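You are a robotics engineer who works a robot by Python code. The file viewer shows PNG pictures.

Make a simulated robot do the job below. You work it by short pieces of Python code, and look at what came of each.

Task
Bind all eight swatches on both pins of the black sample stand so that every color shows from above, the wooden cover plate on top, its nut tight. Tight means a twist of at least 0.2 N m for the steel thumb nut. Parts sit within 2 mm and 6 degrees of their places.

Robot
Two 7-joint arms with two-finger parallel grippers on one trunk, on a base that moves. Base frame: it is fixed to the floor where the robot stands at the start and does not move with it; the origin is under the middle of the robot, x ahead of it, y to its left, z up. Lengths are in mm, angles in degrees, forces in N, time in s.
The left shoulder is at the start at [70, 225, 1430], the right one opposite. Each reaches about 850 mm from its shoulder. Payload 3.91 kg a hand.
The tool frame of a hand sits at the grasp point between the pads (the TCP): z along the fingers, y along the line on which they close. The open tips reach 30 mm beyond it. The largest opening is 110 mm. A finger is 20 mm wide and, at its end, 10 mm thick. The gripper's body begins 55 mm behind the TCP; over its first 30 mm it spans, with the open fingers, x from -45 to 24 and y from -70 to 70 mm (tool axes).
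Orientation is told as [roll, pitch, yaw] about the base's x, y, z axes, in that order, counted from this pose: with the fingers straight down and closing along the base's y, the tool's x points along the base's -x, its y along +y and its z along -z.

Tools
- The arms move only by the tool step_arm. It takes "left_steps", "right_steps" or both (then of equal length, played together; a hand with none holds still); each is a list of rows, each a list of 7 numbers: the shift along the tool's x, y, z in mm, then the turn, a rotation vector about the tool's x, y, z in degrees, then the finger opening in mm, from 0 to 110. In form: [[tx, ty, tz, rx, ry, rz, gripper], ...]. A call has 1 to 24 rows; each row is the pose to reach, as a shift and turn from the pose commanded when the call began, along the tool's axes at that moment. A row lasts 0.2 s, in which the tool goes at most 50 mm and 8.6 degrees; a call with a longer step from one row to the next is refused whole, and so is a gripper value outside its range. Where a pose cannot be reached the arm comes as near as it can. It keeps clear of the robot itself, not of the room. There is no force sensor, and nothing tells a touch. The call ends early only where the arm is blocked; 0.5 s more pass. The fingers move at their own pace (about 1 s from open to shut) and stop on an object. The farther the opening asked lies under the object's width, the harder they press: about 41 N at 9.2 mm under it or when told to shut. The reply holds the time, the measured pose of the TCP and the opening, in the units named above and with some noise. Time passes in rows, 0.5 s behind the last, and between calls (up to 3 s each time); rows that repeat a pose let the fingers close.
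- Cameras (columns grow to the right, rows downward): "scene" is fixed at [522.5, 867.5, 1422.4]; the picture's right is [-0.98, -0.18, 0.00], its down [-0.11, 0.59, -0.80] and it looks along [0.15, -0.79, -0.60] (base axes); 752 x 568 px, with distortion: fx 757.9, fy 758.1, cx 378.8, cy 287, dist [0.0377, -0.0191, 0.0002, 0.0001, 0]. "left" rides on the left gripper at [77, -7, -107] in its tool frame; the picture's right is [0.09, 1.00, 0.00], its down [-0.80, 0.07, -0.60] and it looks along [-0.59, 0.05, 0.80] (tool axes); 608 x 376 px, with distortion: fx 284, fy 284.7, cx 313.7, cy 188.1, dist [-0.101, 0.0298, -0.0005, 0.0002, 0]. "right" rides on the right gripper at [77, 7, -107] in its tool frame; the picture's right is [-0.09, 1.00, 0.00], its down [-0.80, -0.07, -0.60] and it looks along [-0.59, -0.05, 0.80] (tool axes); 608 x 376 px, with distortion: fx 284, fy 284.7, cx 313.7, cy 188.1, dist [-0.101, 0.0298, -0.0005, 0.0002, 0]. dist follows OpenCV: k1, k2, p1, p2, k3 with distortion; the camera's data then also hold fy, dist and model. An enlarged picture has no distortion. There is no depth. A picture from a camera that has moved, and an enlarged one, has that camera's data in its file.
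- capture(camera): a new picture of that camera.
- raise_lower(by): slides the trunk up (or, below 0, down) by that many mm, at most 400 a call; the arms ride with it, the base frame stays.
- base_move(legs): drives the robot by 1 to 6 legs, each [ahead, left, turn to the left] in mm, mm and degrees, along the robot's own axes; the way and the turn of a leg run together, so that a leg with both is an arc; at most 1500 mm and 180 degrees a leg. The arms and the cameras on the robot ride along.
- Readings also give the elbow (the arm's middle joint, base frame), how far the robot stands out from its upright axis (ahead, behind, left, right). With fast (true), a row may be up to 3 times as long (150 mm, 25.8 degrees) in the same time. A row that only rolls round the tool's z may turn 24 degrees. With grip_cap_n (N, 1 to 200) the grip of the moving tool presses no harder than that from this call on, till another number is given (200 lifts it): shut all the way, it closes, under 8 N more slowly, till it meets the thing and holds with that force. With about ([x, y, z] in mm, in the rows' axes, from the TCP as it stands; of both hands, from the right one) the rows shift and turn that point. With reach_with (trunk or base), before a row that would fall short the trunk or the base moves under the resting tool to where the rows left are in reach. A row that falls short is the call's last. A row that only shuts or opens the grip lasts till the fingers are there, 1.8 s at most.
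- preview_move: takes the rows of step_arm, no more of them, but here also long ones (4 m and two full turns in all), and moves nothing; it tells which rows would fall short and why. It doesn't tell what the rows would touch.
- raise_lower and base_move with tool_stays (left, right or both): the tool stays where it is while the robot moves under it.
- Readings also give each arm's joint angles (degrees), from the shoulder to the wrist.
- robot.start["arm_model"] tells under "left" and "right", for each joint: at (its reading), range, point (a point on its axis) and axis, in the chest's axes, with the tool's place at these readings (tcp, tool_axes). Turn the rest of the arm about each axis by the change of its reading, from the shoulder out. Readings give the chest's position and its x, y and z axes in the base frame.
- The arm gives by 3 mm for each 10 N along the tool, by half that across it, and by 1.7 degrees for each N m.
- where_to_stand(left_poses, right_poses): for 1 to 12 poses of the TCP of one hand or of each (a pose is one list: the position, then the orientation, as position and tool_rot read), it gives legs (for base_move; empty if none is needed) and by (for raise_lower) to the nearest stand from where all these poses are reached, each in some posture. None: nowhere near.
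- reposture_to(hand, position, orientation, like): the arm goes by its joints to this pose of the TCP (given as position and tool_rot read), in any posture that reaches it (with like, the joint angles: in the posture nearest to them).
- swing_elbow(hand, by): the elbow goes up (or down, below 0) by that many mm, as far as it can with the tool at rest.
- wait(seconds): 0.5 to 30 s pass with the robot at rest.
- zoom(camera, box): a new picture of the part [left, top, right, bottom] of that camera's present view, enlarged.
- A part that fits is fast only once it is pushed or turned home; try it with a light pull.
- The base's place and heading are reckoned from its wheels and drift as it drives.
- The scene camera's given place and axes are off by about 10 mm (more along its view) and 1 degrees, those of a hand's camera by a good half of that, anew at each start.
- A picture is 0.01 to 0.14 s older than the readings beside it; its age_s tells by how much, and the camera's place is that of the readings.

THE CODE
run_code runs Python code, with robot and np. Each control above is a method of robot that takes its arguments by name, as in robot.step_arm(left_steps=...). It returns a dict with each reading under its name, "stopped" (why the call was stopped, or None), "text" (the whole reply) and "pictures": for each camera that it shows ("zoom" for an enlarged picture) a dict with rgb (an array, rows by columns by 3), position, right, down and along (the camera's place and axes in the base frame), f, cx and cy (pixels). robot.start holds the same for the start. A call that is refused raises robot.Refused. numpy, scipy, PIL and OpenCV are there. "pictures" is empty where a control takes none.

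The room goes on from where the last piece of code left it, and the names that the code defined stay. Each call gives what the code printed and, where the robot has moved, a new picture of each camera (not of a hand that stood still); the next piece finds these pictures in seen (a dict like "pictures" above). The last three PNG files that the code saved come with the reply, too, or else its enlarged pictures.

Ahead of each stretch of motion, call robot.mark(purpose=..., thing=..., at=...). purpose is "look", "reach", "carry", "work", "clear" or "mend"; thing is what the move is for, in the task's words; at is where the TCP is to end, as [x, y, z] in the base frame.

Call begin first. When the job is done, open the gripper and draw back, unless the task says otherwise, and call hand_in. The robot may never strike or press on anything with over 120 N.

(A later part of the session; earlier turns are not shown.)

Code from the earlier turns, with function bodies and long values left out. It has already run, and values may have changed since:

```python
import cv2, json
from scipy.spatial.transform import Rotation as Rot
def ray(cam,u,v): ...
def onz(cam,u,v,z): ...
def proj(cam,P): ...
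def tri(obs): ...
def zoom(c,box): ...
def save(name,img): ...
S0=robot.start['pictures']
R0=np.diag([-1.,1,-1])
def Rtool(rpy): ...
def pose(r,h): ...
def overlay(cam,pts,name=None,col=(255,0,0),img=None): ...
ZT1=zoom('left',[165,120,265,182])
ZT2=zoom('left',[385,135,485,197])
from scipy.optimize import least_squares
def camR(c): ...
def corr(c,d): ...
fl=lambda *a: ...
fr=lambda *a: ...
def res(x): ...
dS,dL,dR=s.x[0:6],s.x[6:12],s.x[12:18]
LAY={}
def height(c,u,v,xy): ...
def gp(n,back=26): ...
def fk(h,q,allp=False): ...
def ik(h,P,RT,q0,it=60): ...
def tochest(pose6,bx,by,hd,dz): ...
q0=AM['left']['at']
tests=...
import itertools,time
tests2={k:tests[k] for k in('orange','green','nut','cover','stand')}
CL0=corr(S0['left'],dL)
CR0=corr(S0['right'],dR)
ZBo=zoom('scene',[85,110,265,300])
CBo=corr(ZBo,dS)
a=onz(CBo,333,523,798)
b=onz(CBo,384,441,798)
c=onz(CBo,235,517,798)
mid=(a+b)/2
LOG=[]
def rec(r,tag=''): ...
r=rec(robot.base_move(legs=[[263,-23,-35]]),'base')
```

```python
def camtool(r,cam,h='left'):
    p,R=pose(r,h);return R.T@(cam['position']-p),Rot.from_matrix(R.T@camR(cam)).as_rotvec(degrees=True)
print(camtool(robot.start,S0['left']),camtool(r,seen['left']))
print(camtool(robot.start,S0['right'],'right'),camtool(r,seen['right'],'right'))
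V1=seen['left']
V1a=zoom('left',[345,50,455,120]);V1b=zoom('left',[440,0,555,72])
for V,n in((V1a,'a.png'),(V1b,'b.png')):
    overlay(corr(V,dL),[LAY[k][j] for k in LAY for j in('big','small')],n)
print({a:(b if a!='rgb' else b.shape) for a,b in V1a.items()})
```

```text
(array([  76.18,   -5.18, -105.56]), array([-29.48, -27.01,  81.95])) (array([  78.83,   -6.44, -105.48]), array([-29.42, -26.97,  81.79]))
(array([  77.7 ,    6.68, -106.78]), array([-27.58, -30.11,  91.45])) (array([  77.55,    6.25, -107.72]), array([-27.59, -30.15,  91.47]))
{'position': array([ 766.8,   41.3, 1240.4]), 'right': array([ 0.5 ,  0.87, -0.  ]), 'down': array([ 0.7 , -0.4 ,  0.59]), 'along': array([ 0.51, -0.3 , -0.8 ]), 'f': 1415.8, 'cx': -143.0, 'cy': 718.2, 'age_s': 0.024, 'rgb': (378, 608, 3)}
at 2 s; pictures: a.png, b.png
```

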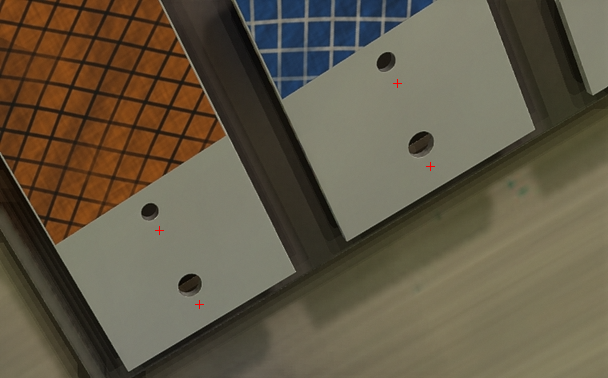

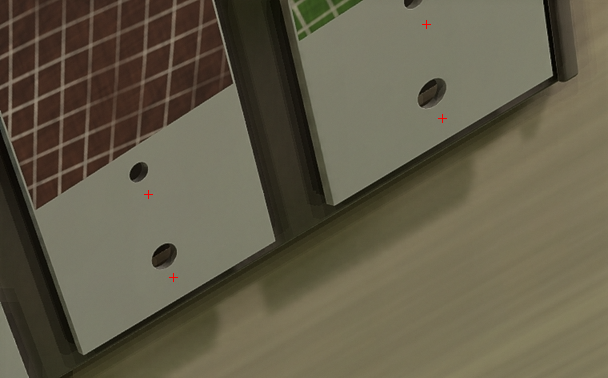

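```python
r=rec(robot.raise_lower(by=-230),'lower');print(r['text'])
```

```text
lower stopped: None | t 5.8 pos [834.8, -0.0, 905.4] rot [-0.1, 0.1, -34.8] w 109.7 q [-38.0, 121.3, 13.2, 104.6, -56.1, 16.5, 123.8]
time_s: 5.8
left_position: [834.8, -0.0, 905.4]
left_tool_rot: [-0.1, 0.1, -34.8]
left_gripper_width: 109.7
left_joint angles: [-38.0, 121.3, 13.2, 104.6, -56.1, 16.5, 123.8]
left_elbow: [666.2, 189.4, 1317.2]
right_position: [571.7, -395.8, 833.6]
right_tool_rot: [-0.1, 0.1, -34.8]
right_gripper_width: 110.1
right_joint angles: [6.4, -6.4, -20.6, 103.8, -10.0, -112.3, 30.4]
right_elbow: [231.3, -320.2, 908.8]
trunk travel left (down, up): [-695.0, 245.0]
robot x, y, heading: [244.8, -99.5, -34.7]
stands out: [491.0, 265.0, 558.0, 284.0]
chest position: [245.5, -99.9, 1201.3]
chest axes: [[0.8213, -0.5705, -0.0032], [0.5705, 0.8213, -0.0018], [0.0036, -0.0004, 1.0]]
at 6 s; pictures: scene, right, left
```

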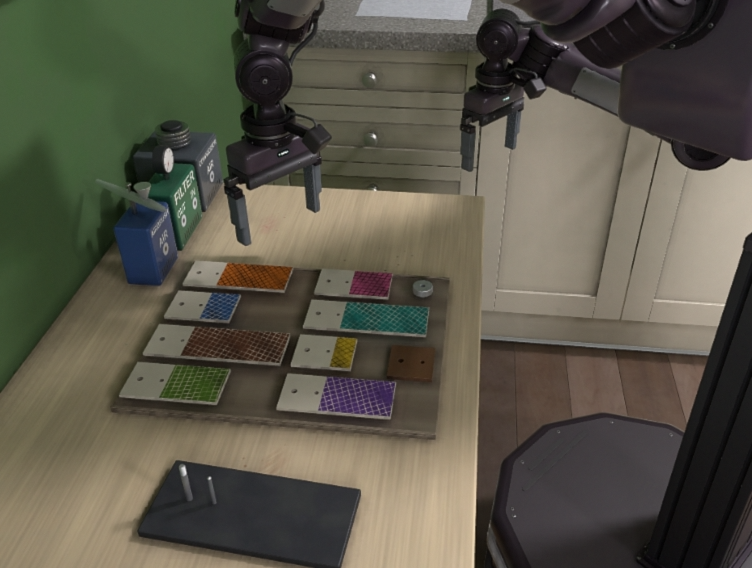

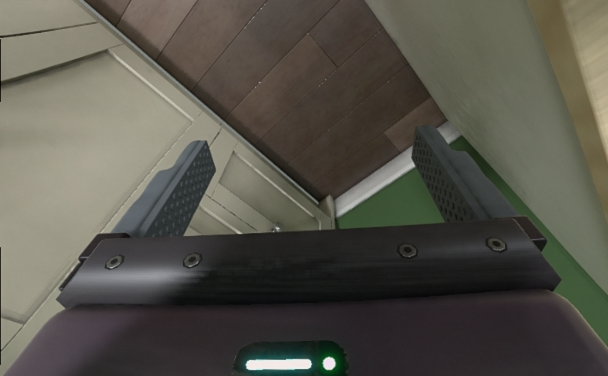

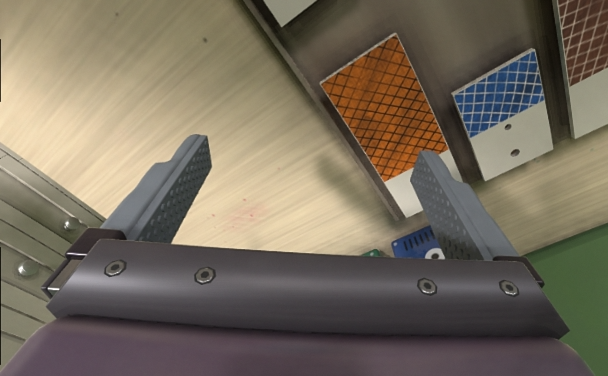

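```python
np.set_printoptions(precision=4)
V2=seen['left']
for V in (S0['left'],V1,V2):print(V['position'],V['along'],V['right'])
print(seen['right']['position'],LOG[0][1]['pictures'].keys() if LOG[0][1].get('pictures') else None)
print(camtool(r,V2))
np.set_printoptions(precision=2)
V2a=zoom('left',[440,40,608,190]);V2b=zoom('left',[260,0,420,110])
V2s=zoom('scene',[205,130,345,255])
```

```text
[ 355.9  413.3 1240.2] [ 0.5913  0.0502 -0.8049] [-0.0861  0.9962 -0.0012]
[ 766.8   41.3 1240.4] [ 0.5143 -0.2972 -0.8045] [ 0.4957  0.8685 -0.0041]
[ 767.5   38.5 1011. ] [ 0.5129 -0.2955 -0.8059] [ 0.4977  0.8673 -0.0012]
[ 511.9 -345.   940.4] None
(array([  77.42  ,   -6.9788, -105.453 ]), array([-29.3958, -26.932 ,  81.9488]))
at 6 s; pictures: 032_zoom.png, 033_zoom.png, 034_zoom.png
```

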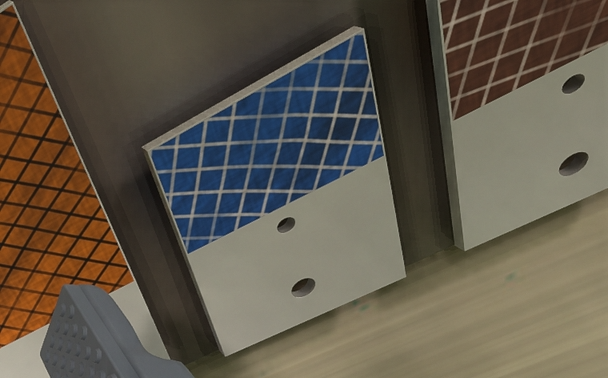

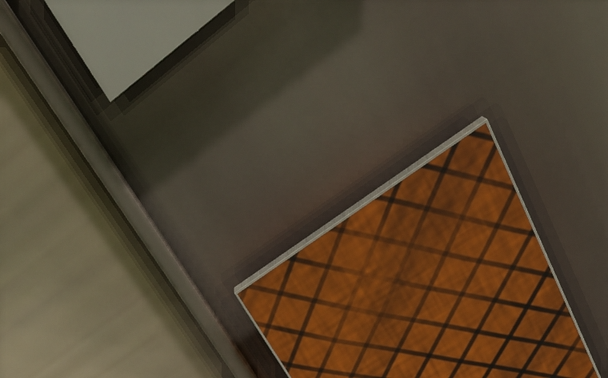

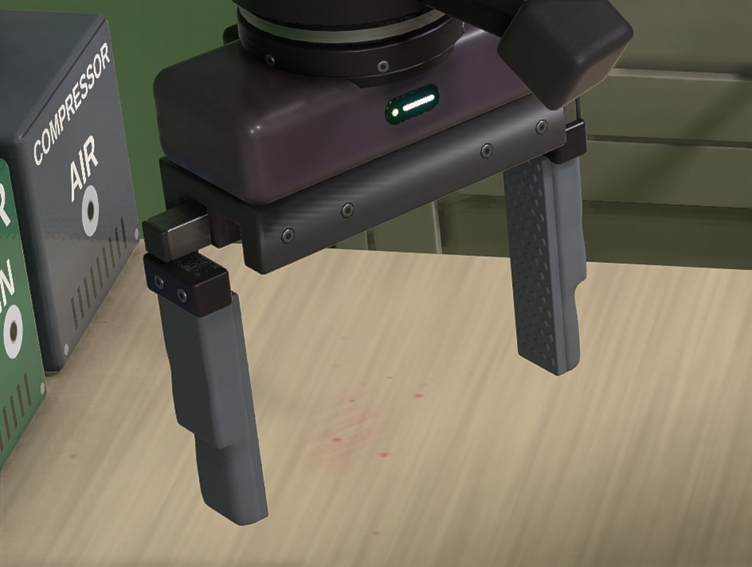

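```python
from scipy.ndimage import map_coordinates,gaussian_filter
def rim(cam,u,v,rad,dbg=None,frac=0.12):
    g=gaussian_filter(cam['rgb'].astype(float).mean(2),0.7)
    for it in range(2):
        pts=[]
        for a in np.linspace(0,2*np.pi,72,endpoint=False):
            t=np.arange(0.3*rad,1.7*rad,0.2);x=u+t*np.cos(a);y=v+t*np.sin(a)
            p=map_coordinates(g,[y,x],order=1,mode='nearest');top=np.median(p[-int(len(p)*0.2):])
            k=np.where(np.abs(p-top)>frac*top)[0]
            if len(k)==0 or k[-1]>len(p)-8:continue
            k=k[-1];lo=max(0,k-10);hi=min(len(p)-1,k+6);d=np.abs(np.gradient(p))[lo:hi]
            w=np.clip(d-0.6*d.max(),0,None);tt=(w*t[lo:hi]).sum()/w.sum()
            pts.append((u+tt*np.cos(a),v+tt*np.sin(a)))
        pts=np.array(pts,np.float32);keep=np.ones(len(pts),bool)
        for j in range(4):
            (cx,cy),(A,B),an=cv2.fitEllipse(pts[keep]);c,s_=np.cos(np.radians(an)),np.sin(np.radians(an))
            q=pts-[cx,cy];e=(np.hypot((q[:,0]*c+q[:,1]*s_)/(A/2),(-q[:,0]*s_+q[:,1]*c)/(B/2))-1)*(A+B)/4
            keep=np.abs(e)<max(0.4,2.2*np.median(np.abs(e))*1.48)
        u,v=cx,cy
    if dbg is not None: cv2.ellipse(dbg,((cx,cy),(A,B),an),(255,0,0),1)
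    return np.array([cx,cy]),(round(A,1),round(B,1),int(keep.sum()),round(float(np.std(e[keep])),2))
H={}
for key,V,u,v,rad in [('blue_b1',V1a,421,144,13),('blue_s1',V1a,386,62,10),('or_b1',V1a,190,285,12),('or_s1',V1a,150,212,9),('br_b1',V1b,164,256,13),('br_s1',V1b,139,172,10),('gr_b1',V1b,431,93,14),
    ('blue_b2',V2a,303,287,11),('blue_s2',V2a,286,225,9),('br_b2',V2a,573,164,14),('br_s2',V2a,573,84,11)]:
    c,info=rim(V,u,v,rad);H[key]=(V,c);print(key,c,info,onz(corr(V,dL),*c,817.5))
for k in('blue_b','blue_s','br_b','br_s'):
    print(k,tri([(corr(H[k+i][0],dL),*H[k+i][1]) for i in'12']))
# commanded pose bookkeeping
CMD={'p':np.array([834.9,0.0,905.0]),'R':Rtool([-0.1,0.1,-34.8])}
def rows_for(wps,base=None):
    b=base or CMD;rows=[]
    for p,R,g in wps:
        rows.append([*(b['R'].T@(np.array(p)-b['p'])),*Rot.from_matrix(b['R'].T@R).as_rotvec(degrees=True),g])
    return [[float(x) for x in r_] for r_ in rows]
Ry=lambda yaw:Rtool([0,0,yaw])
seq=[([902,191,875],Ry(3.8),64),([902,191,842],Ry(3.8),64),([902,191,880],Ry(3.8),64),([778,411,900],Ry(-1),64),([778,411,838],Ry(-1),64),([778,411,900],Ry(-1),64),([723,109,870],Ry(3.8),64),([723,109,842],Ry(3.8),64),([912,47,870],Ry(3.8),64),([912,47,842],Ry(3.8),64),([727,36,842],Ry(3.8),64),([605,172,835],Ry(3.8),64),([627,31,842],Ry(-30),64)]
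print(robot.preview_move(left_steps=rows_for(seq))['text'])
```

```text
blue_b1 [420.69 143.94] (22.5, 28.3, 67, 0.09) [935.92 121.27 817.5 ]
blue_s1 [385.67  61.45] (17.0, 21.2, 71, 0.13) [910.02 119.5  817.5 ]
or_b1 [189.58 284.6 ] (21.5, 24.4, 70, 0.12) [940.9   49.67 817.5 ]
or_s1 [149.39 211.38] (16.2, 18.3, 72, 0.14) [914.98  47.87 817.5 ]
br_b1 [163.86 255.83] (20.8, 29.3, 64, 0.13) [931.05 192.78 817.5 ]
br_s1 [138.37 171.66] (15.7, 22.0, 72, 0.08) [905.16 191.   817.5 ]
gr_b1 [431.55  92.81] (22.1, 34.9, 71, 0.13) [926.04 264.25 817.5 ]
blue_b2 [302.95 287.19] (15.8, 25.8, 72, 0.1) [935.43 121.81 817.5 ]
blue_s2 [285.72 224.57] (12.6, 20.0, 72, 0.12) [909.41 120.06 817.5 ]
br_b2 [573.24 163.5 ] (17.1, 33.8, 72, 0.12) [930.59 193.58 817.5 ]
br_s2 [572.89  83.43] (13.7, 26.6, 72, 0.1) [904.58 191.78 817.5 ]
blue_b (array([935.89, 121.65, 817.16]), [0.35, 0.35])
blue_s (array([909.99, 119.93, 817.  ]), [0.39, 0.39])
br_b (array([930.59, 192.97, 817.86]), [0.44, 0.44])
br_s (array([904.68, 191.18, 817.86]), [0.48, 0.48])
every row is in reach
at 6 s; pictures: scene
```

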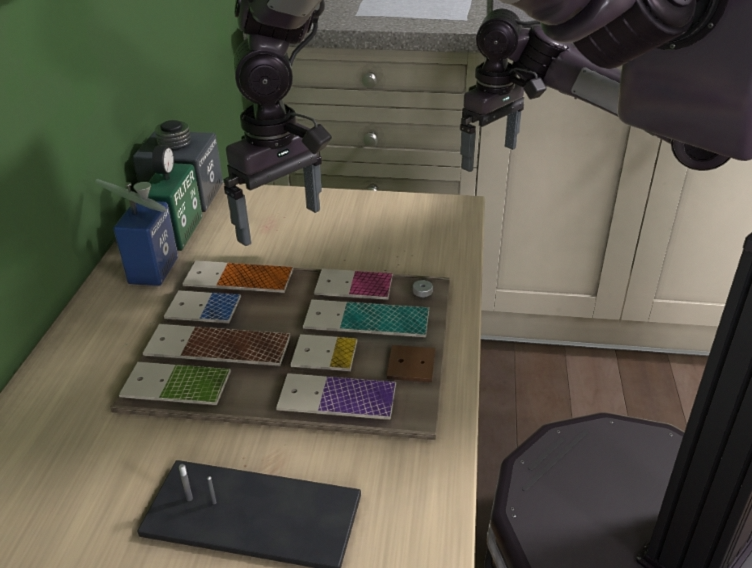

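```python
from scipy.interpolate import PchipInterpolator
CMD['g']=110.
def plan(wps,vmax=38,wmax=7.5,nmin=2,ease=True):
    # wps: list of (p,R,g); smooth path from the commanded pose through them
    P=[CMD['p']]+[np.array(w[0],float) for w in wps]
    V=[np.zeros(3)]+[Rot.from_matrix(w[1]@CMD['R'].T).as_rotvec(degrees=True) for w in wps]
    G=[CMD['g']]+[w[2] for w in wps]
    X=np.c_[np.array(P),np.array(V),np.array(G)]
    d=[max(np.linalg.norm(X[i+1,:3]-X[i,:3])/vmax,np.linalg.norm(X[i+1,3:6]-X[i,3:6])/wmax,0.05) for i in range(len(wps))]
    s=np.r_[0,np.cumsum(d)];f=PchipInterpolator(s,X)
    for n in range(max(nmin,int(np.ceil(s[-1]))),25):
        u=np.arange(n+1)/n
        if ease:u=0.45*u+0.55*(3*u*u-2*u**3)
        Y=f(u*s[-1]);dd=np.diff(Y,axis=0)
        if np.linalg.norm(dd[:,:3],axis=1).max()<=min(48,vmax*1.25) and np.linalg.norm(dd[:,3:6],axis=1).max()<=8.3:break
    return [(y[:3],Rot.from_rotvec(y[3:6],degrees=True).as_matrix()@CMD['R'],float(np.clip(y[6],0,110))) for y in Y[1:]]
def run(path,tag='',**kw):
    r=robot.step_arm(left_steps=rows_for(path),**kw)
    CMD['p'],CMD['R'],CMD['g']=np.array(path[-1][0],float),path[-1][1],path[-1][2]
    r['cmd']=(CMD['p'].copy(),CMD['R'].copy());rec(r,tag)
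    p,R=pose(r,'left');print('   cmd',CMD['p'],'err',p-CMD['p'],Rot.from_matrix(R@CMD['R'].T).as_rotvec(degrees=True),'rows',len(path),'chest z',r['chest position'][2])
    return r
def go(wps,tag='',vmax=38,**kw): return run(plan(wps,vmax=vmax),tag,**kw)
robot.mark(purpose='reach',thing='brown swatch',at=[901,191,843])
r=go([([890,160,890],Ry(-2),70),([900.8,191,866],Ry(3.9),64)],'pre brown')
print(r['text'])
```

```text
pre brown stopped: None | t 8.4 pos [900.2, 190.4, 869.5] rot [-0.1, -0.2, 3.7] w 63.6 q [-30.9, 104.9, -0.1, 78.7, -60.5, 18.4, 126.3]
   cmd [900.8 191.  866. ] err [-0.6 -0.6  3.5] [-0.09 -0.21 -0.2 ] rows 7 chest z 1200.6
time_s: 8.4
left_position: [900.2, 190.4, 869.5]
left_tool_rot: [-0.1, -0.2, 3.7]
left_gripper_width: 63.6
left_joint angles: [-30.9, 104.9, -0.1, 78.7, -60.5, 18.4, 126.3]
left_elbow: [638.5, 251.6, 1256.5]
right_position: [571.1, -394.6, 832.8]
right_tool_rot: [-0.1, 0.1, -34.8]
right_gripper_width: 110.1
right_joint angles: [6.3, -6.4, -20.5, 103.7, -10.0, -112.2, 30.4]
right_elbow: [231.3, -320.2, 908.8]
left joints allow a turn about the tool's z of: [350.0, -50.0]
trunk travel left (down, up): [-695.0, 245.0]
robot x, y, heading: [244.8, -99.5, -34.7]
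stands out: [491.0, 265.0, 673.0, 283.0]
chest position: [245.0, -98.7, 1200.6]
chest axes: [[0.8213, -0.5705, -0.0029], [0.5705, 0.8213, -0.0025], [0.0038, 0.0004, 1.0]]
at 8 s; pictures: scene, left
```

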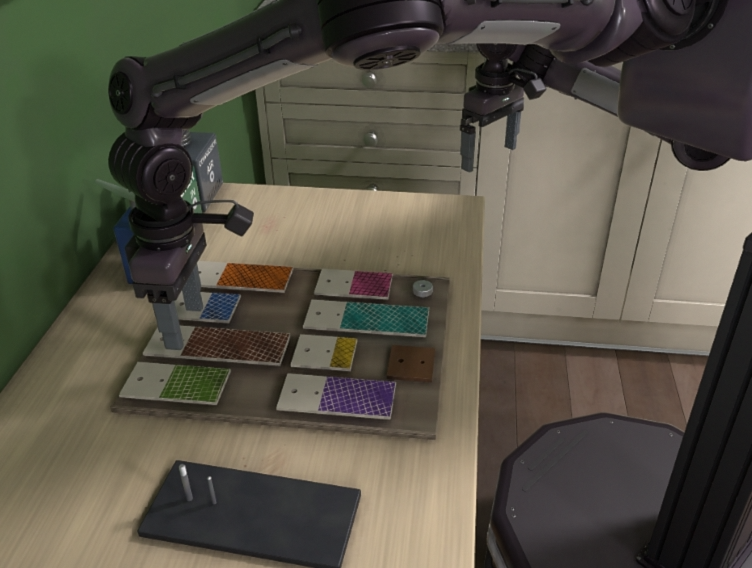

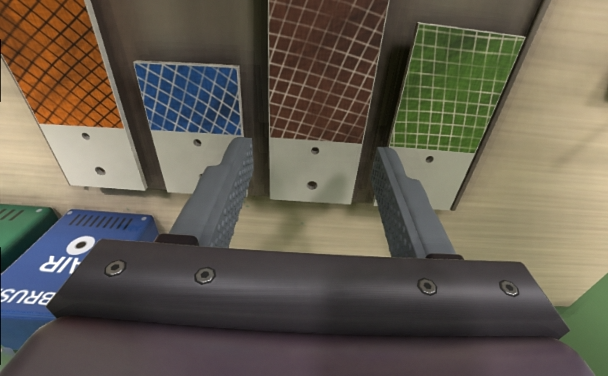

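```python
V3=seen['left'];r3=r
V3a=zoom('left',[230,115,400,220]);V3b=zoom('left',[55,105,225,210]);V3c=zoom('left',[370,105,500,215])
print(V3['position'],camtool(r,V3))
```

```text
[824.5 178.4 973.8] (array([  75.95,   -7.27, -104.55]), array([-29.38, -26.92,  81.89]))
at 8 s; pictures: 039_zoom.png, 040_zoom.png, 041_zoom.png
```

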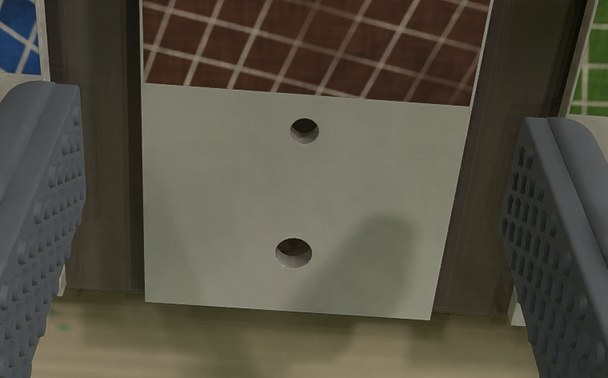

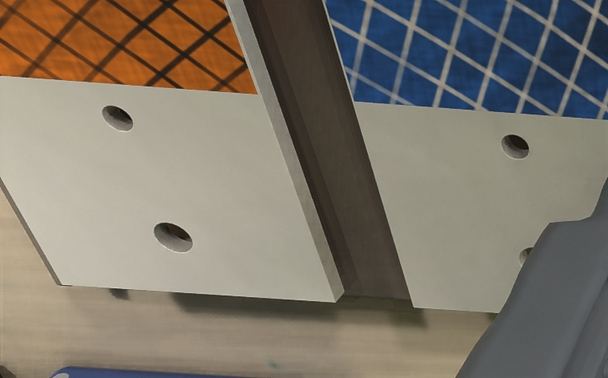

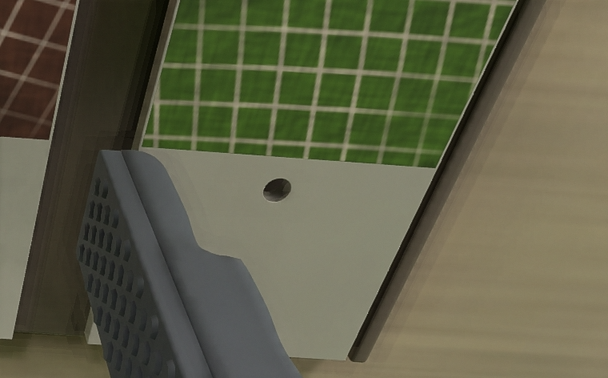

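```python
def hpt(V,u,v,rad,frac=0.1):
    c,info=rim(V,u,v,rad,frac=frac);print('  rim',c,info);return c
def mkcam(V,p,R,M):
    # camera of picture V for tool pose (p,R) and mount M (position, rotvec)
    o=dict(V);o['position']=p+R@M[:3];o['right'],o['down'],o['along']=(R@Rot.from_rotvec(M[3:],degrees=True).as_matrix()).T;return o
Mnom=np.array([77,-7,-106.5,-29.42,-26.96,81.9])
def toolfromcam(V):
    R=camR(V)@Rot.from_rotvec(Mnom[3:],degrees=True).as_matrix().T;return V['position']-R@Mnom[:3],R
VIEWS={}
def addview(name,r,V,obs):
    p,R=pose(r,'left');pc,Rc=toolfromcam(V);VIEWS[name]=dict(p=p,R=R,pc=pc,Rc=Rc,obs=obs)
def sw_pt(par,zt,n,k):
    x,y,a=par[n];a=np.radians(a);l={'b':(0,0),'s':(-26,0),'fr':(14,-27.5),'fl':(14,27.5)}[k]
    return np.array([x+l[0]*np.cos(a)-l[1]*np.sin(a),y+l[0]*np.sin(a)+l[1]*np.cos(a),zt])
addview('V1',LOG[0][1],V1,[(H[k][0],n,j,H[k][1]) for k,n,j in[('blue_b1','blue','b'),('blue_s1','blue','s'),('or_b1','orange','b'),('or_s1','orange','s'),('br_b1','brown','b'),('br_s1','brown','s'),('gr_b1','green','b')]])
addview('V2',LOG[1][1],V2,[(H[k][0],n,j,H[k][1]) for k,n,j in[('blue_b2','blue','b'),('blue_s2','blue','s'),('br_b2','brown','b'),('br_s2','brown','s')]])
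addview('V3',r3,V3,[(V3a,'brown','b',hpt(V3a,293,253,17)),(V3a,'brown','s',hpt(V3a,304,131,14)),(V3b,'orange','b',hpt(V3b,173,237,18)),(V3b,'orange','s',hpt(V3b,117,119,14)),(V3b,'blue','s',hpt(V3b,515,147,13)),(V3c,'green','s',hpt(V3c,277,190,13))])
FT=[(ZT1,(9.7,-55,29.7),264,100),(ZT1,(-9.7,-55,29.7),293,288),(ZT2,(9.7,55,29.7),204,101),(ZT2,(-9.7,55,29.7),148,277),
    (V3a,(9.7,-32,29.7),79,86),(V3a,(-9.7,-32,29.7),86,196),(V3a,(9.7,32,29.7),526,118),(V3a,(-9.7,32,29.7),501,224)]
swn=['orange','blue','brown','green']
def fit():
    vn=list(VIEWS)
    M0=np.r_[Mnom[:3]+Rot.from_rotvec(Mnom[3:],degrees=True).apply(dL[:3]),Mnom[3:]]
    x0=np.r_[M0,817.5,np.concatenate([[LAY[n]['big'][0]-7.5,LAY[n]['big'][1]-0.5,3.9] for n in swn]),np.zeros(6*len(vn))]
    def un(x):
        return x[:6],x[6],{n:x[7+3*i:10+3*i] for i,n in enumerate(swn)},x[7+3*len(swn):].reshape(-1,6)
    def res(x):
        M,zt,par,D=un(x);r=[(M[:3]-Mnom[:3])/4,(M[3:]-Mnom[3:])/.6]
        for V,P,u,v in FT:
            c=mkcam(V,np.zeros(3),np.eye(3),M);r.append((proj(c,P)-[u,v])*160/V['f']/0.4)
        for n,d in zip(vn,D):
            w=VIEWS[n];p=w['p']+d[:3];R=Rot.from_rotvec(d[3:],degrees=True).as_matrix()@w['R']
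            r+=[d[:3]/0.8,d[3:]/0.08,(p-w['pc'])/1.5,Rot.from_matrix(R@w['Rc'].T).as_rotvec(degrees=True)/0.15]
            for V,sn,k,uv in w['obs']:
                r.append((proj(mkcam(V,p,R,M),sw_pt(par,zt,sn,k))-uv)/0.5)
        return np.concatenate(r)
    s=least_squares(res,x0);cov=np.linalg.inv(s.jac.T@s.jac)
    return un(s.x),s,np.sqrt(np.diag(cov))
(M,zt,par,D),s,sd=fit()
print(M,sd[:7],zt,par,D,s.cost,sep='\n');print(s.fun)
w=VIEWS['V3'];c=mkcam(V3a,w['p']+D[2,:3],Rot.from_rotvec(D[2,3:],degrees=True).as_matrix()@w['R'],M)
print([onz(c,*p,zt) for p in[(146,302),(430,320),(141,84),(470,107)]])
c=mkcam(V3b,w['p']+D[2,:3],Rot.from_rotvec(D[2,3:],degrees=True).as_matrix()@w['R'],M);a=onz(c,335,302,zt);print(a,height(c,344,290,a))
```

```text
rim [293.14 252.55] (29.7, 36.9, 65, 0.14)
  rim [304.08 130.62] (25.4, 28.7, 67, 0.14)
  rim [172.82 236.77] (23.9, 42.2, 70, 0.13)
  rim [117.21 117.72] (19.5, 34.6, 71, 0.14)
  rim [514.76 146.14] (21.5, 29.5, 71, 0.1)
  rim [276.74 189.51] (21.5, 28.9, 72, 0.14)
[  75.63   -5.3  -100.34  -28.9   -27.13   82.42]
[0.43 0.41 0.43 0.16 0.15 0.16 0.82]
816.5788893651685
{'orange': array([943.  ,  50.39,   3.74]), 'blue': array([938.33, 122.07,   3.79]), 'brown': array([933.75, 193.85,   3.8 ]), 'green': array([929.04, 265.63,   3.5 ])}
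[[-0.61  0.34  0.2   0.02  0.01  0.01]
 [ 0.46 -0.02 -0.48 -0.01 -0.   -0.03]
 [ 0.03  0.04 -0.63 -0.01  0.01  0.03]]
9.454549320623173
[-0.34  0.42  1.54  0.86 -0.28  0.87 -0.28 -0.62  0.16  0.18  0.79 -0.28 -0.23 -0.06  0.77 -0.62  0.56  1.2  -0.76 -0.7  -1.13  1.01 -0.77  0.42  0.25  0.19
  0.15  0.14  0.35 -0.8   0.8   0.36  0.05 -0.56 -0.09  0.27 -0.3   0.   -0.19  0.22  0.01 -0.34  0.3  -0.02  0.16 -0.26  0.07  0.12  0.58 -0.02 -0.6  -0.14
 -0.01 -0.35  0.58 -0.2   0.41 -0.3  -0.16  0.07  0.27  0.03  0.19 -0.1  -0.22  0.1  -0.13  0.05  0.03  0.05 -0.78 -0.12  0.13  0.32 -0.63  0.16  0.92  0.01
 -0.25  0.06  0.    0.05 -0.08 -0.04  0.17  0.3  -0.11 -0.14  0.05 -0.09  0.01 -0.1 ]
[array([949.72, 167.1 , 816.58]), array([946.04, 222.82, 816.58]), array([903.04, 163.85, 816.58]), array([899.25, 219.3 , 816.58])]
[955.2   79.03 816.58] [955.1   78.9  812.45]
at 8 s; pictures: none, as the robot has not moved
```

```python
SP=26.0
def sw_pt(par,zt,n,k):
    x,y,a=par[n];a=np.radians(a);l={'b':(0,0),'s':(-SP,0)}[k]
    return np.array([x+l[0]*np.cos(a)-l[1]*np.sin(a),y+l[0]*np.sin(a)+l[1]*np.cos(a),zt])
for SP in (25.6,25.8,26.0,26.2,26.4):
    (M,zt,par,D),s,sd=fit();print(SP,round(s.cost,1),M,round(zt,2),par['brown'],D[2,:3])
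SP=26.0;(M,zt,par,D),s,sd=fit()
V3s=zoom('scene',[135,280,235,370])
```

```text
25.6 11.4 [  75.28   -4.87 -100.69  -28.65  -27.09   82.5 ] 818.55 [932.02 192.84   3.59] [-0.37 -0.72 -0.21]
25.8 9.1 [  75.46   -5.08 -100.52  -28.78  -27.11   82.46] 817.56 [932.89 193.34   3.69] [-0.17 -0.34 -0.42]
26.0 9.5 [  75.63   -5.3  -100.34  -28.9   -27.13   82.42] 816.58 [933.75 193.85   3.8 ] [ 0.03  0.04 -0.63]
26.2 12.4 [  75.81   -5.52 -100.16  -29.03  -27.14   82.38] 815.61 [934.62 194.35   3.9 ] [ 0.23  0.41 -0.83]
26.4 17.8 [ 75.99  -5.74 -99.98 -29.16 -27.16  82.34] 814.64 [935.48 194.85   4.  ] [ 0.42  0.78 -1.03]
at 8 s; pictures: 042_zoom.png
```

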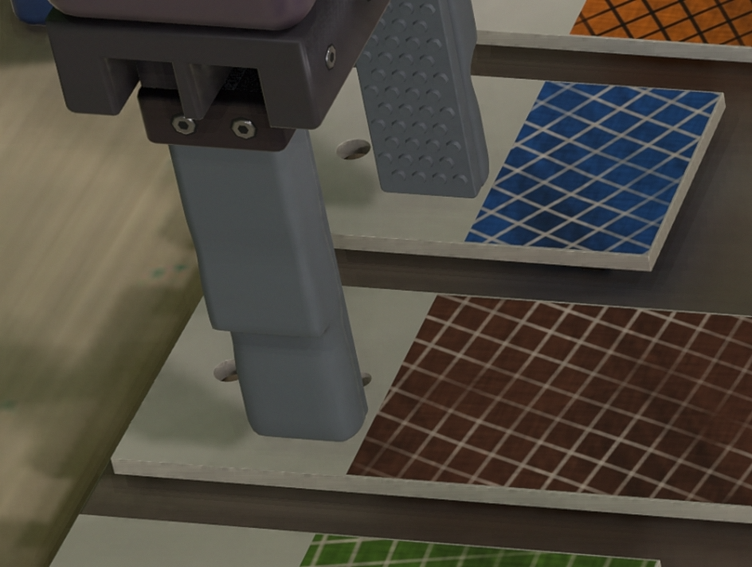

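```python
c=corr(V3s,dS)
e1=onz(c,203,285,817.5);e2=onz(c,751,314,817.5);e3=onz(c,113,459,817.5);e4=onz(c,751,504,817.5)
ax=(e1-e2)/np.linalg.norm(e1-e2);ny=np.array([-ax[1],ax[0],0]);print(e1,e2,e3,np.degrees(np.arctan2(ax[1],ax[0])),'W',(e3-e1)@ny,(e4-e1)@ny)
mid=(e1+e3)/2
for uv in((381,191),(474,197)):
    o,d=ray(c,*uv);t=((mid-o)@ny-33.2)/(d@ny);P=o+t*d;print((P-mid)@ax,P[2]-817.5)
print('hand-camera view: tips above swatch',r3['left_position'][2]+D[2,2]-30-zt,'tcp from far end',900.2-par['brown'][0]-14)
print('thick',height(c,115,474,e3))
```

```text
[955.53 169.82 817.5 ] [842.1  159.54 817.5 ] [950.37 223.02 817.5 ] 5.1793069877483875 W 53.447458517874644 55.97579359762576
-38.80909331790529 21.695076234946214
-57.96506235813411 21.367994163429216
hand-camera view: tips above swatch 22.295635226775744 tcp from far end -47.55290364121038
thick [950.67 223.22 813.75]
at 8 s; pictures: none, as the robot has not moved
```

```python
E=np.array([-0.6,-0.55,2.9])
r=go([(np.array([903.8,191.86,855])-E,Ry(4.0),64),(np.array([903.8,191.86,841.1])-E,Ry(4.0),64)],'down brown',vmax=12)
r4=r;V4=seen['left'] if False else None
V4a=zoom('left',[225,115,405,227]);V4s=zoom('scene',[135,300,235,390]);V4b=zoom('left',[20,105,200,217])
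```

```text
down brown stopped: None | t 9.3 pos [902.7, 193.4, 837.2] rot [0.0, -0.2, 3.8] w 63.6 q [-42.5, 106.2, 4.8, 76.4, -53.9, 20.0, 128.5]
   cmd [904.4  192.41 838.2 ] err [-1.7   0.99 -1.  ] [ 0.01 -0.2  -0.2 ] rows 3 chest z 1200.6
at 9 s; pictures: scene, left, 044_zoom.png, 045_zoom.png, 046_zoom.png
```

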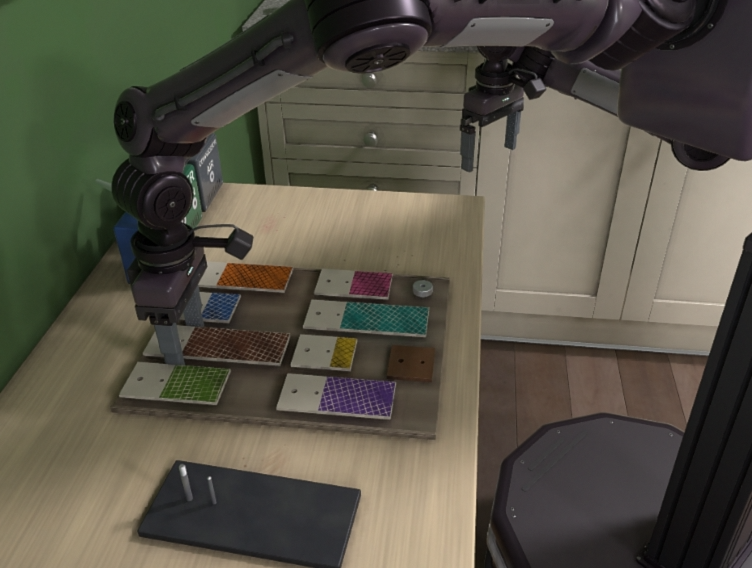

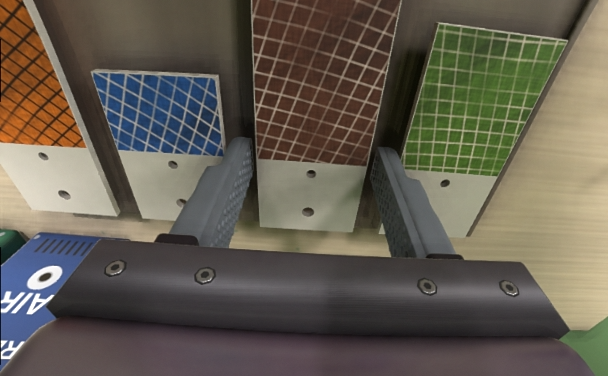

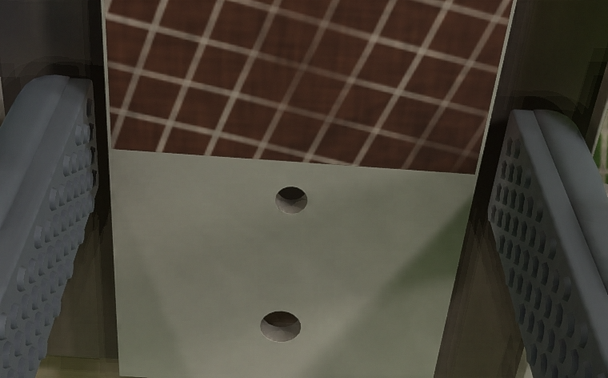

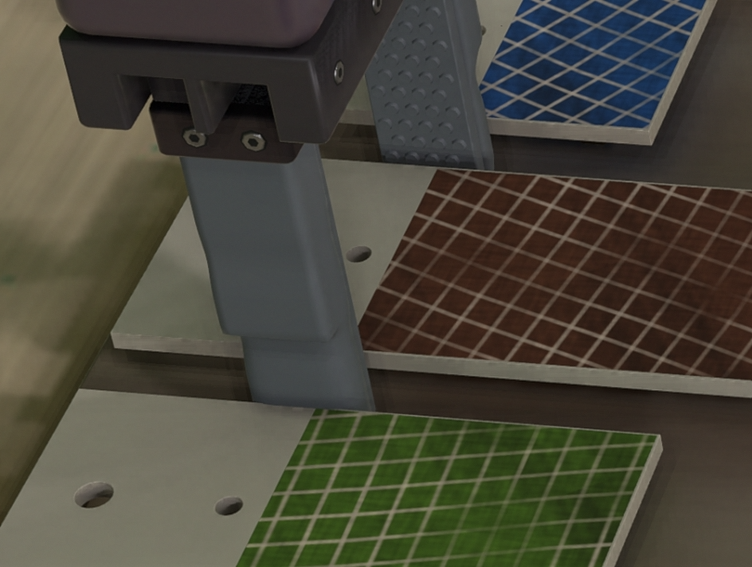

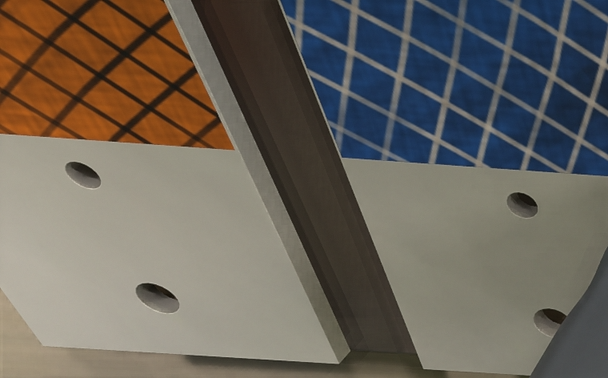

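```python
V4=seen['left'];print(V4['position'],V4a['position'],V4a['age_s'],V4['age_s'])
addview('V4',r4,V4a,[(V4a,'brown','b',hpt(V4a,280,326,18)),(V4a,'brown','s',hpt(V4a,291,200,15)),(V4b,'orange','b',hpt(V4b,157,298,20)),(V4b,'orange','s',hpt(V4b,83,175,16)),(V4b,'blue','s',hpt(V4b,522,205,14))])
(M,zt,par,D),s,sd=fit();print(M,zt,par,D,s.cost,sep='\n')
for n,d in zip(VIEWS,D):print(n,VIEWS[n]['p']+d[:3],VIEWS[n]['p'],VIEWS[n]['pc'])
```

```text
[827.2 182.1 943.5] [827.2 182.1 943.5] 0.047 0.047
  rim [280.19 325.87] (30.2, 40.6, 61, 0.13)
  rim [290.97 199.55] (26.5, 31.9, 56, 0.13)
  rim [157.15 297.5 ] (23.5, 47.3, 70, 0.14)
  rim [ 82.74 174.48] (19.6, 39.6, 72, 0.16)
  rim [521.85 204.49] (22.1, 32.9, 72, 0.14)
[  75.57   -5.14 -100.43  -28.83  -27.14   82.42]
815.8024487998584
{'orange': array([943.11,  50.5 ,   3.74]), 'blue': array([938.42, 122.27,   3.76]), 'brown': array([933.81, 194.15,   3.78]), 'green': array([929.08, 266.01,   3.59])}
[[-0.45  0.52  0.16  0.02  0.01  0.03]
 [ 0.33  0.05 -0.74 -0.02  0.   -0.02]
 [ 0.06  0.33 -1.3   0.01  0.01  0.03]
 [ 0.14 -0.34  0.93 -0.01  0.04 -0.01]]
12.669296713403046
V1 [ 834.55    1.82 1135.06] [ 835.     1.3 1134.9] [ 833.87    2.84 1133.9 ]
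V2 [835.13   0.05 904.66] [834.8  -0.  905.4] [834.39   0.27 904.3 ]
V3 [900.26 190.73 868.2 ] [900.2 190.4 869.5] [901.18 190.19 867.49]
V4 [902.84 193.06 838.13] [902.7 193.4 837.2] [903.62 194.34 837.05]
at 9 s; pictures: none, as the robot has not moved
```

```python
p=CMD['p']+[0,-0.9,2.2]
r=run([(p,CMD['R'],60),(p,CMD['R'],46)],'close brown');r5=r
V5a=zoom('left',[225,115,405,227]);V5b=zoom('left',[20,105,200,217]);V5s=zoom('scene',[135,300,235,390])
```

```text
close brown stopped: None | t 9.9 pos [903.2, 192.0, 840.5] rot [-0.1, -0.1, 3.7] w 54.9 q [-42.0, 106.3, 4.7, 76.5, -54.4, 20.1, 128.5]
   cmd [904.4  191.51 840.4 ] err [-1.2   0.49  0.1 ] [-0.09 -0.11 -0.3 ] rows 2 chest z 1200.6
at 10 s; pictures: scene, left, 049_zoom.png, 050_zoom.png, 051_zoom.png
```

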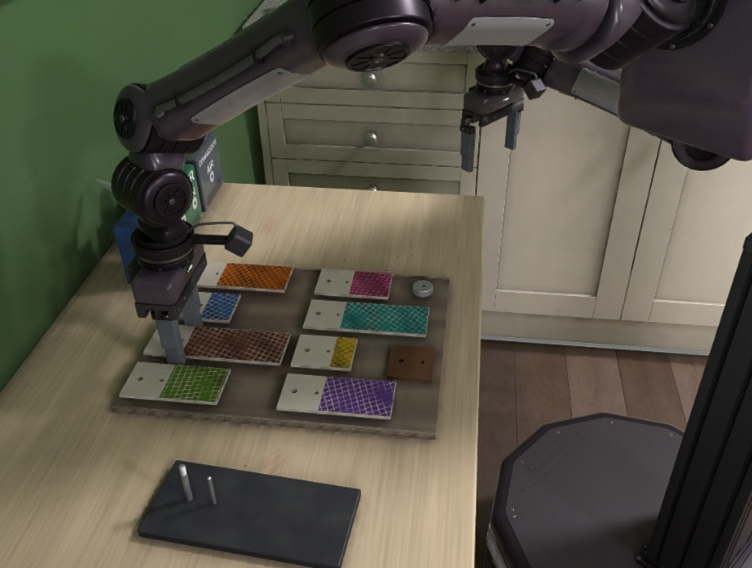

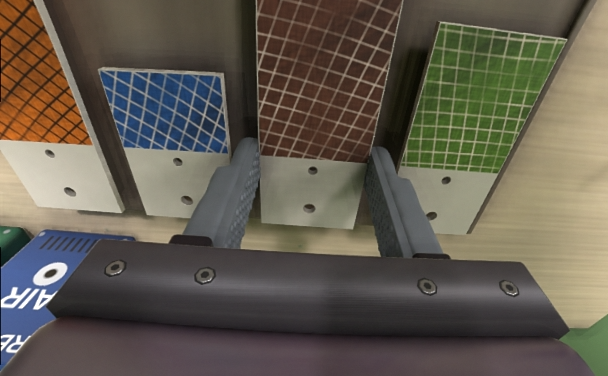

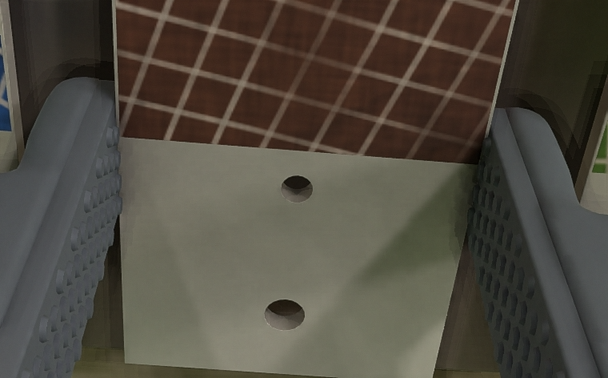

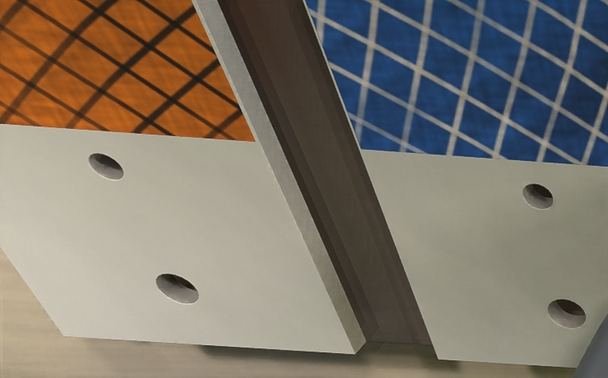

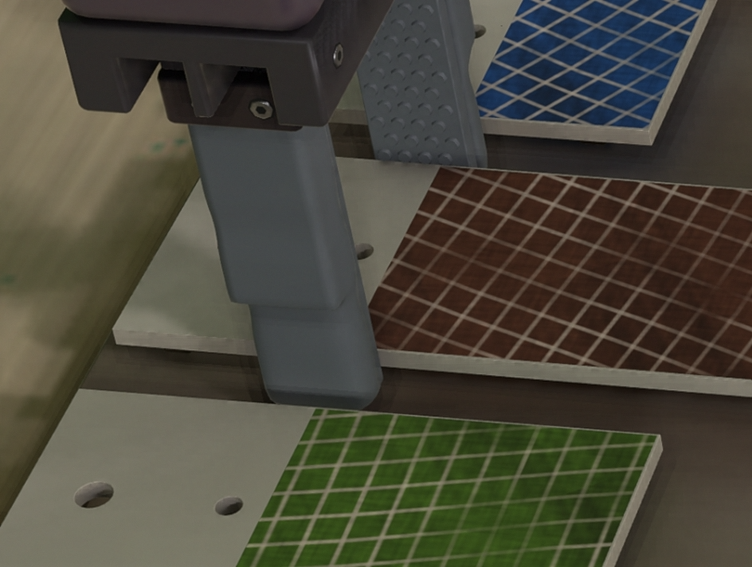

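```python
def edgepts(cam,A,B,n=14,win=7,img=None,minG=2.0):
    g=gaussian_filter((cam['rgb'] if img is None else img).astype(float),(0.8,0.8,0));Hh,Ww=g.shape[:2]
    a,b=proj(cam,A),proj(cam,B);t=(b-a)/np.linalg.norm(b-a);nn=np.array([-t[1],t[0]]);out=[]
    for s_ in np.linspace(0,1,n):
        c=proj(cam,np.array(A)+(np.array(B)-np.array(A))*s_)
        if not(win<c[0]<Ww-win and win<c[1]<Hh-win):continue
        k=np.arange(-win,win+.01,0.25);pr=0
        for o in(-2,-1,0,1,2):
            q=c+k[:,None]*nn+o*t;pr=pr+np.stack([map_coordinates(g[...,ch],[q[:,1],q[:,0]],order=1,mode='nearest') for ch in range(3)],1)/5
        d=np.linalg.norm(np.gradient(pr,0.25,axis=0),axis=1);i=d.argmax()
        if d[i]<minG or i<3 or i>len(k)-4:continue
        lo,hi=max(0,i-6),min(len(k),i+7);w=np.clip(d[lo:hi]-0.6*d[i],0,None)
        out.append(c+nn*(w*k[lo:hi]).sum()/w.sum())
    return np.array(out).reshape(-1,2)
def viewcam(name,V):
    i=list(VIEWS).index(name);w=VIEWS[name];return mkcam(V,w['p']+D[i,:3],Rot.from_rotvec(D[i,3:],degrees=True).as_matrix()@w['R'],M)
def swT(n):
    x,y,a=par[n];return np.array([x,y,zt]),Rot.from_euler('z',a,degrees=True).as_matrix()
for nm,V in(('V3',V3a),('V4',V4a)):
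    c=viewcam(nm,V);o,Rr=swT('brown');W=lambda x,y:o+Rr@np.array([x,y,0])
    for lab,A,B,ax in(('right',(-30,-27.8),(12,-27.8),1),('left',(-30,27.8),(12,27.8),1),('end',(14,-25),(14,25),0),('hdr',(-33,-25),(-33,25),0)):
        e=edgepts(c,W(*A),W(*B));
        if len(e):
            q=np.array([Rr.T@(onz(c,*p,zt)-o) for p in e]);print(nm,lab,q[:,ax].round(2))
    print([ (Rr.T@(onz(c,*(ob[3]+[k,0]),zt)-o))[:2] for ob,rr in zip(VIEWS[nm]['obs'][:2],((18.45,14.35) if nm=='V3' else (20.3,15.95))) for k in(-rr,rr)])
```

```text
V3 right [-28.05 -28.03 -28.03 -28.05 -28.04 -28.04 -28.04 -28.06 -28.04 -28.03 -28.06 -28.04 -28.04 -28.03]
V3 left [28.01 28.01 28.01 28.02 28.02 28.02 28.02 28.02 28.01 28.   28.   28.01 28.   28.  ]
V3 end [14.08 14.06 14.07 14.1  14.09 14.07 14.11 14.1  14.09 14.1  14.1  14.14 14.11 14.15]
V3 hdr [-32.95 -32.95 -32.98 -32.94 -32.96 -32.95 -32.96 -32.91 -33.85 -32.95 -32.94 -32.92 -32.92 -32.91]
[array([ 0.29, -3.46]), array([-0.28,  3.46]), array([-25.8 ,  -2.46]), array([-26.19,   2.47])]
V4 right [-28.06 -28.05 -28.05 -28.04 -28.04 -28.04 -28.05 -28.05 -28.06 -28.07 -28.05 -28.04 -28.05 -28.05]
V4 left [28.03 28.01 28.   28.01 28.02 28.03 28.04 28.04 28.04 28.03 28.03 28.04]
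V4 hdr [-32.96 -32.96 -32.96 -32.96 -32.96 -32.95 -32.96 -32.93 -33.87 -32.92 -32.95 -32.93 -32.96 -32.94]
[array([ 0.3 , -3.47]), array([-0.27,  3.48]), array([-25.82,  -2.48]), array([-26.23,   2.46])]
at 10 s; pictures: none, as the robot has not moved
```

```python
EDG={'sw':[((-14,-28),(12,-28)),((-14,28),(12,28)),((14,-25),(14,25)),((-33,-22),(-33,22))]}
def platefit(c,o,Rr,edges=EDG['sw'],holes=((0,0,3.5),(-26,0,2.5)),tiltsig=0.5,dbgname=None,win=7,zsig=None,wins=None):
    # c: camera in some frame; o,Rr: first guess of the plate (big hole on top face, axes) in that frame
    R_prior=Rr.copy();o_prior=o.copy();dbg=c['rgb'].copy();hs=[]
    for it,wn in enumerate(wins or (win,4)):
        W=lambda x,y:o+Rr@np.array([x,y,0.])
        if it==0:
            for x,y,rad in holes:
                uv=proj(c,W(x,y));rp=rad*c['f']/((W(x,y)-c['position'])@c['along'])*0.92
                g=gaussian_filter(c['rgb'].astype(float).mean(2),rp/2);u0,v0=int(uv[0]),int(uv[1]);k=int(rp*1.5)
                sub=g[max(v0-k,0):v0+k,max(u0-k,0):u0+k];j=np.unravel_index(sub.argmin(),sub.shape)
                uv=np.array([max(u0-k,0)+j[1],max(v0-k,0)+j[0]+0.2*rp]);uv,info=rim(c,*uv,rp,dbg=dbg,frac=0.1);hs.append(((x,y),uv,info))
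            sh=np.mean([onplane(c,uv,o,Rr[:,2])-W(*xy) for xy,uv,_ in hs],0) if hs else 0;o=o+sh
        es=[(A,B,edgepts(c,W(*A),W(*B),win=wn)) for A,B in edges]
        def res(x):
            R2=Rr@Rot.from_rotvec(x[3:],degrees=True).as_matrix();o2=o+x[:3];W2=lambda a,b:o2+R2@np.array([a,b,0.])
            r=[Rot.from_matrix(R_prior.T@R2).as_rotvec(degrees=True)[:2]/tiltsig]
            if zsig:r.append([(o2-o_prior)@R_prior[:,2]/zsig])
            r+=[(proj(c,W2(*xy))-uv)/0.3 for xy,uv,_ in hs]
            for A,B,e in es:
                if len(e):
                    a,b=proj(c,W2(*A)),proj(c,W2(*B));t=(b-a)/np.linalg.norm(b-a);r.append((e-a)@[-t[1],t[0]]/0.6)
            return np.concatenate(r)
        s=least_squares(res,np.zeros(6),loss='soft_l1');o=o+s.x[:3];Rr=Rr@Rot.from_rotvec(s.x[3:],degrees=True).as_matrix()
    if dbgname:
        for A,B,e in es:
            for p in e:cv2.circle(dbg,(int(p[0]),int(p[1])),1,(0,0,255))
        save(dbgname,dbg)
    return o,Rr,dict(rms=round(float(np.sqrt(np.mean(s.fun**2))),2),n=[len(e) for _,_,e in es],holes=[i for _,_,i in hs])
def onplane(c,uv,o,n):
    a,d=ray(c,*uv);return a+d*((o-a)@n)/(d@n)
def tcam(V):return mkcam(V,np.zeros(3),np.eye(3),M)
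def inhand(V,o=(-30,0,24.5),**kw):
    o,Rr,info=platefit(tcam(V),np.array(o,float),R0.copy(),**kw)
    print('in hand: big hole',o,'rot',Rot.from_matrix(R0.T@Rr).as_rotvec(degrees=True),info);return o,Rr
for V,o in((V3a,(-33.5,1.2,52)),(V4a,(-31,-1,22)),(V5a,(-30,0,24.5))):ho,hR=inhand(V,o,dbgname='a.png')
OFF=np.array([-4.5,0.5,-1.6])
for p in([790,335,905],[800,330,900],[785,345,900]):
    c=mkcam(seen['left'],np.array(p,float),Ry(0),M);print(p,proj(c,np.array([[814,411.4,857],[814,411.4,807.5],[787.6,412,846],[787.6,412,807.5]])+OFF).round().tolist())
```

```text
in hand: big hole [-33.5    1.29  52.37] rot [0.09 0.16 0.01] {'rms': 0.45, 'n': [14, 14, 14, 14], 'holes': [(29.7, 36.9, 65, 0.14), (25.4, 28.7, 68, 0.14)]}
in hand: big hole [-30.79  -0.97  22.25] rot [ 0.03  0.28 -0.03] {'rms': 0.55, 'n': [14, 12, 0, 14], 'holes': [(30.2, 40.6, 63, 0.14), (26.6, 31.7, 53, 0.13)]}
in hand: big hole [-30.42  -0.34  24.88] rot [ 0.1   0.11 -0.41] {'rms': 0.53, 'n': [14, 13, 8, 14], 'holes': [(30.2, 40.0, 69, 0.13), (26.4, 31.5, 62, 0.12)]}
[790, 335, 905] [[430.0, 178.0], [410.0, 143.0], [438.0, 133.0], [420.0, 111.0]]
[800, 330, 900] [[446.0, 170.0], [421.0, 134.0], [454.0, 122.0], [433.0, 100.0]]
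[785, 345, 900] [[415.0, 188.0], [397.0, 150.0], [423.0, 143.0], [407.0, 118.0]]
at 10 s; pictures: a.png
```

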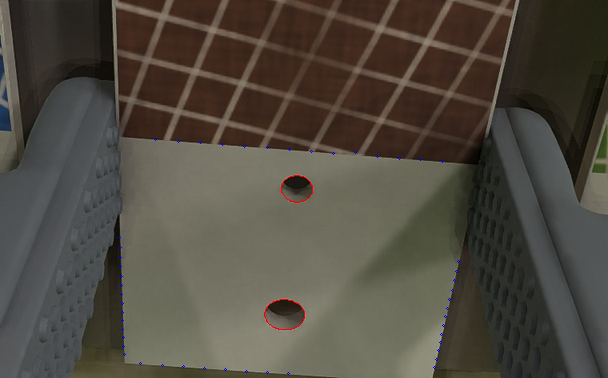

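```python
robot.mark(purpose='carry',thing='brown swatch',at=[779,412,836])
r=go([([903,193,868],Ry(4.0),46),([870,240,897],Ry(2.5),46),([798,332,898],Ry(0),46)],'carry brown',vmax=32);r6=r
V6h=zoom('left',[220,118,405,233]);V6p=zoom('left',[385,85,545,185]);V6c=zoom('left',[0,0,260,162])
```

```text
carry brown stopped: None | t 12.0 pos [796.0, 332.8, 897.0] rot [-0.1, 0.1, 0.0] w 54.9 q [15.4, 121.1, -66.0, 92.3, -40.9, 28.2, 117.6]
   cmd [798. 332. 898.] err [-2.   0.8 -1. ] [-0.1  0.1  0. ] rows 8 chest z 1199.8
at 12 s; pictures: scene, left, 054_zoom.png, 055_zoom.png, 056_zoom.png
```

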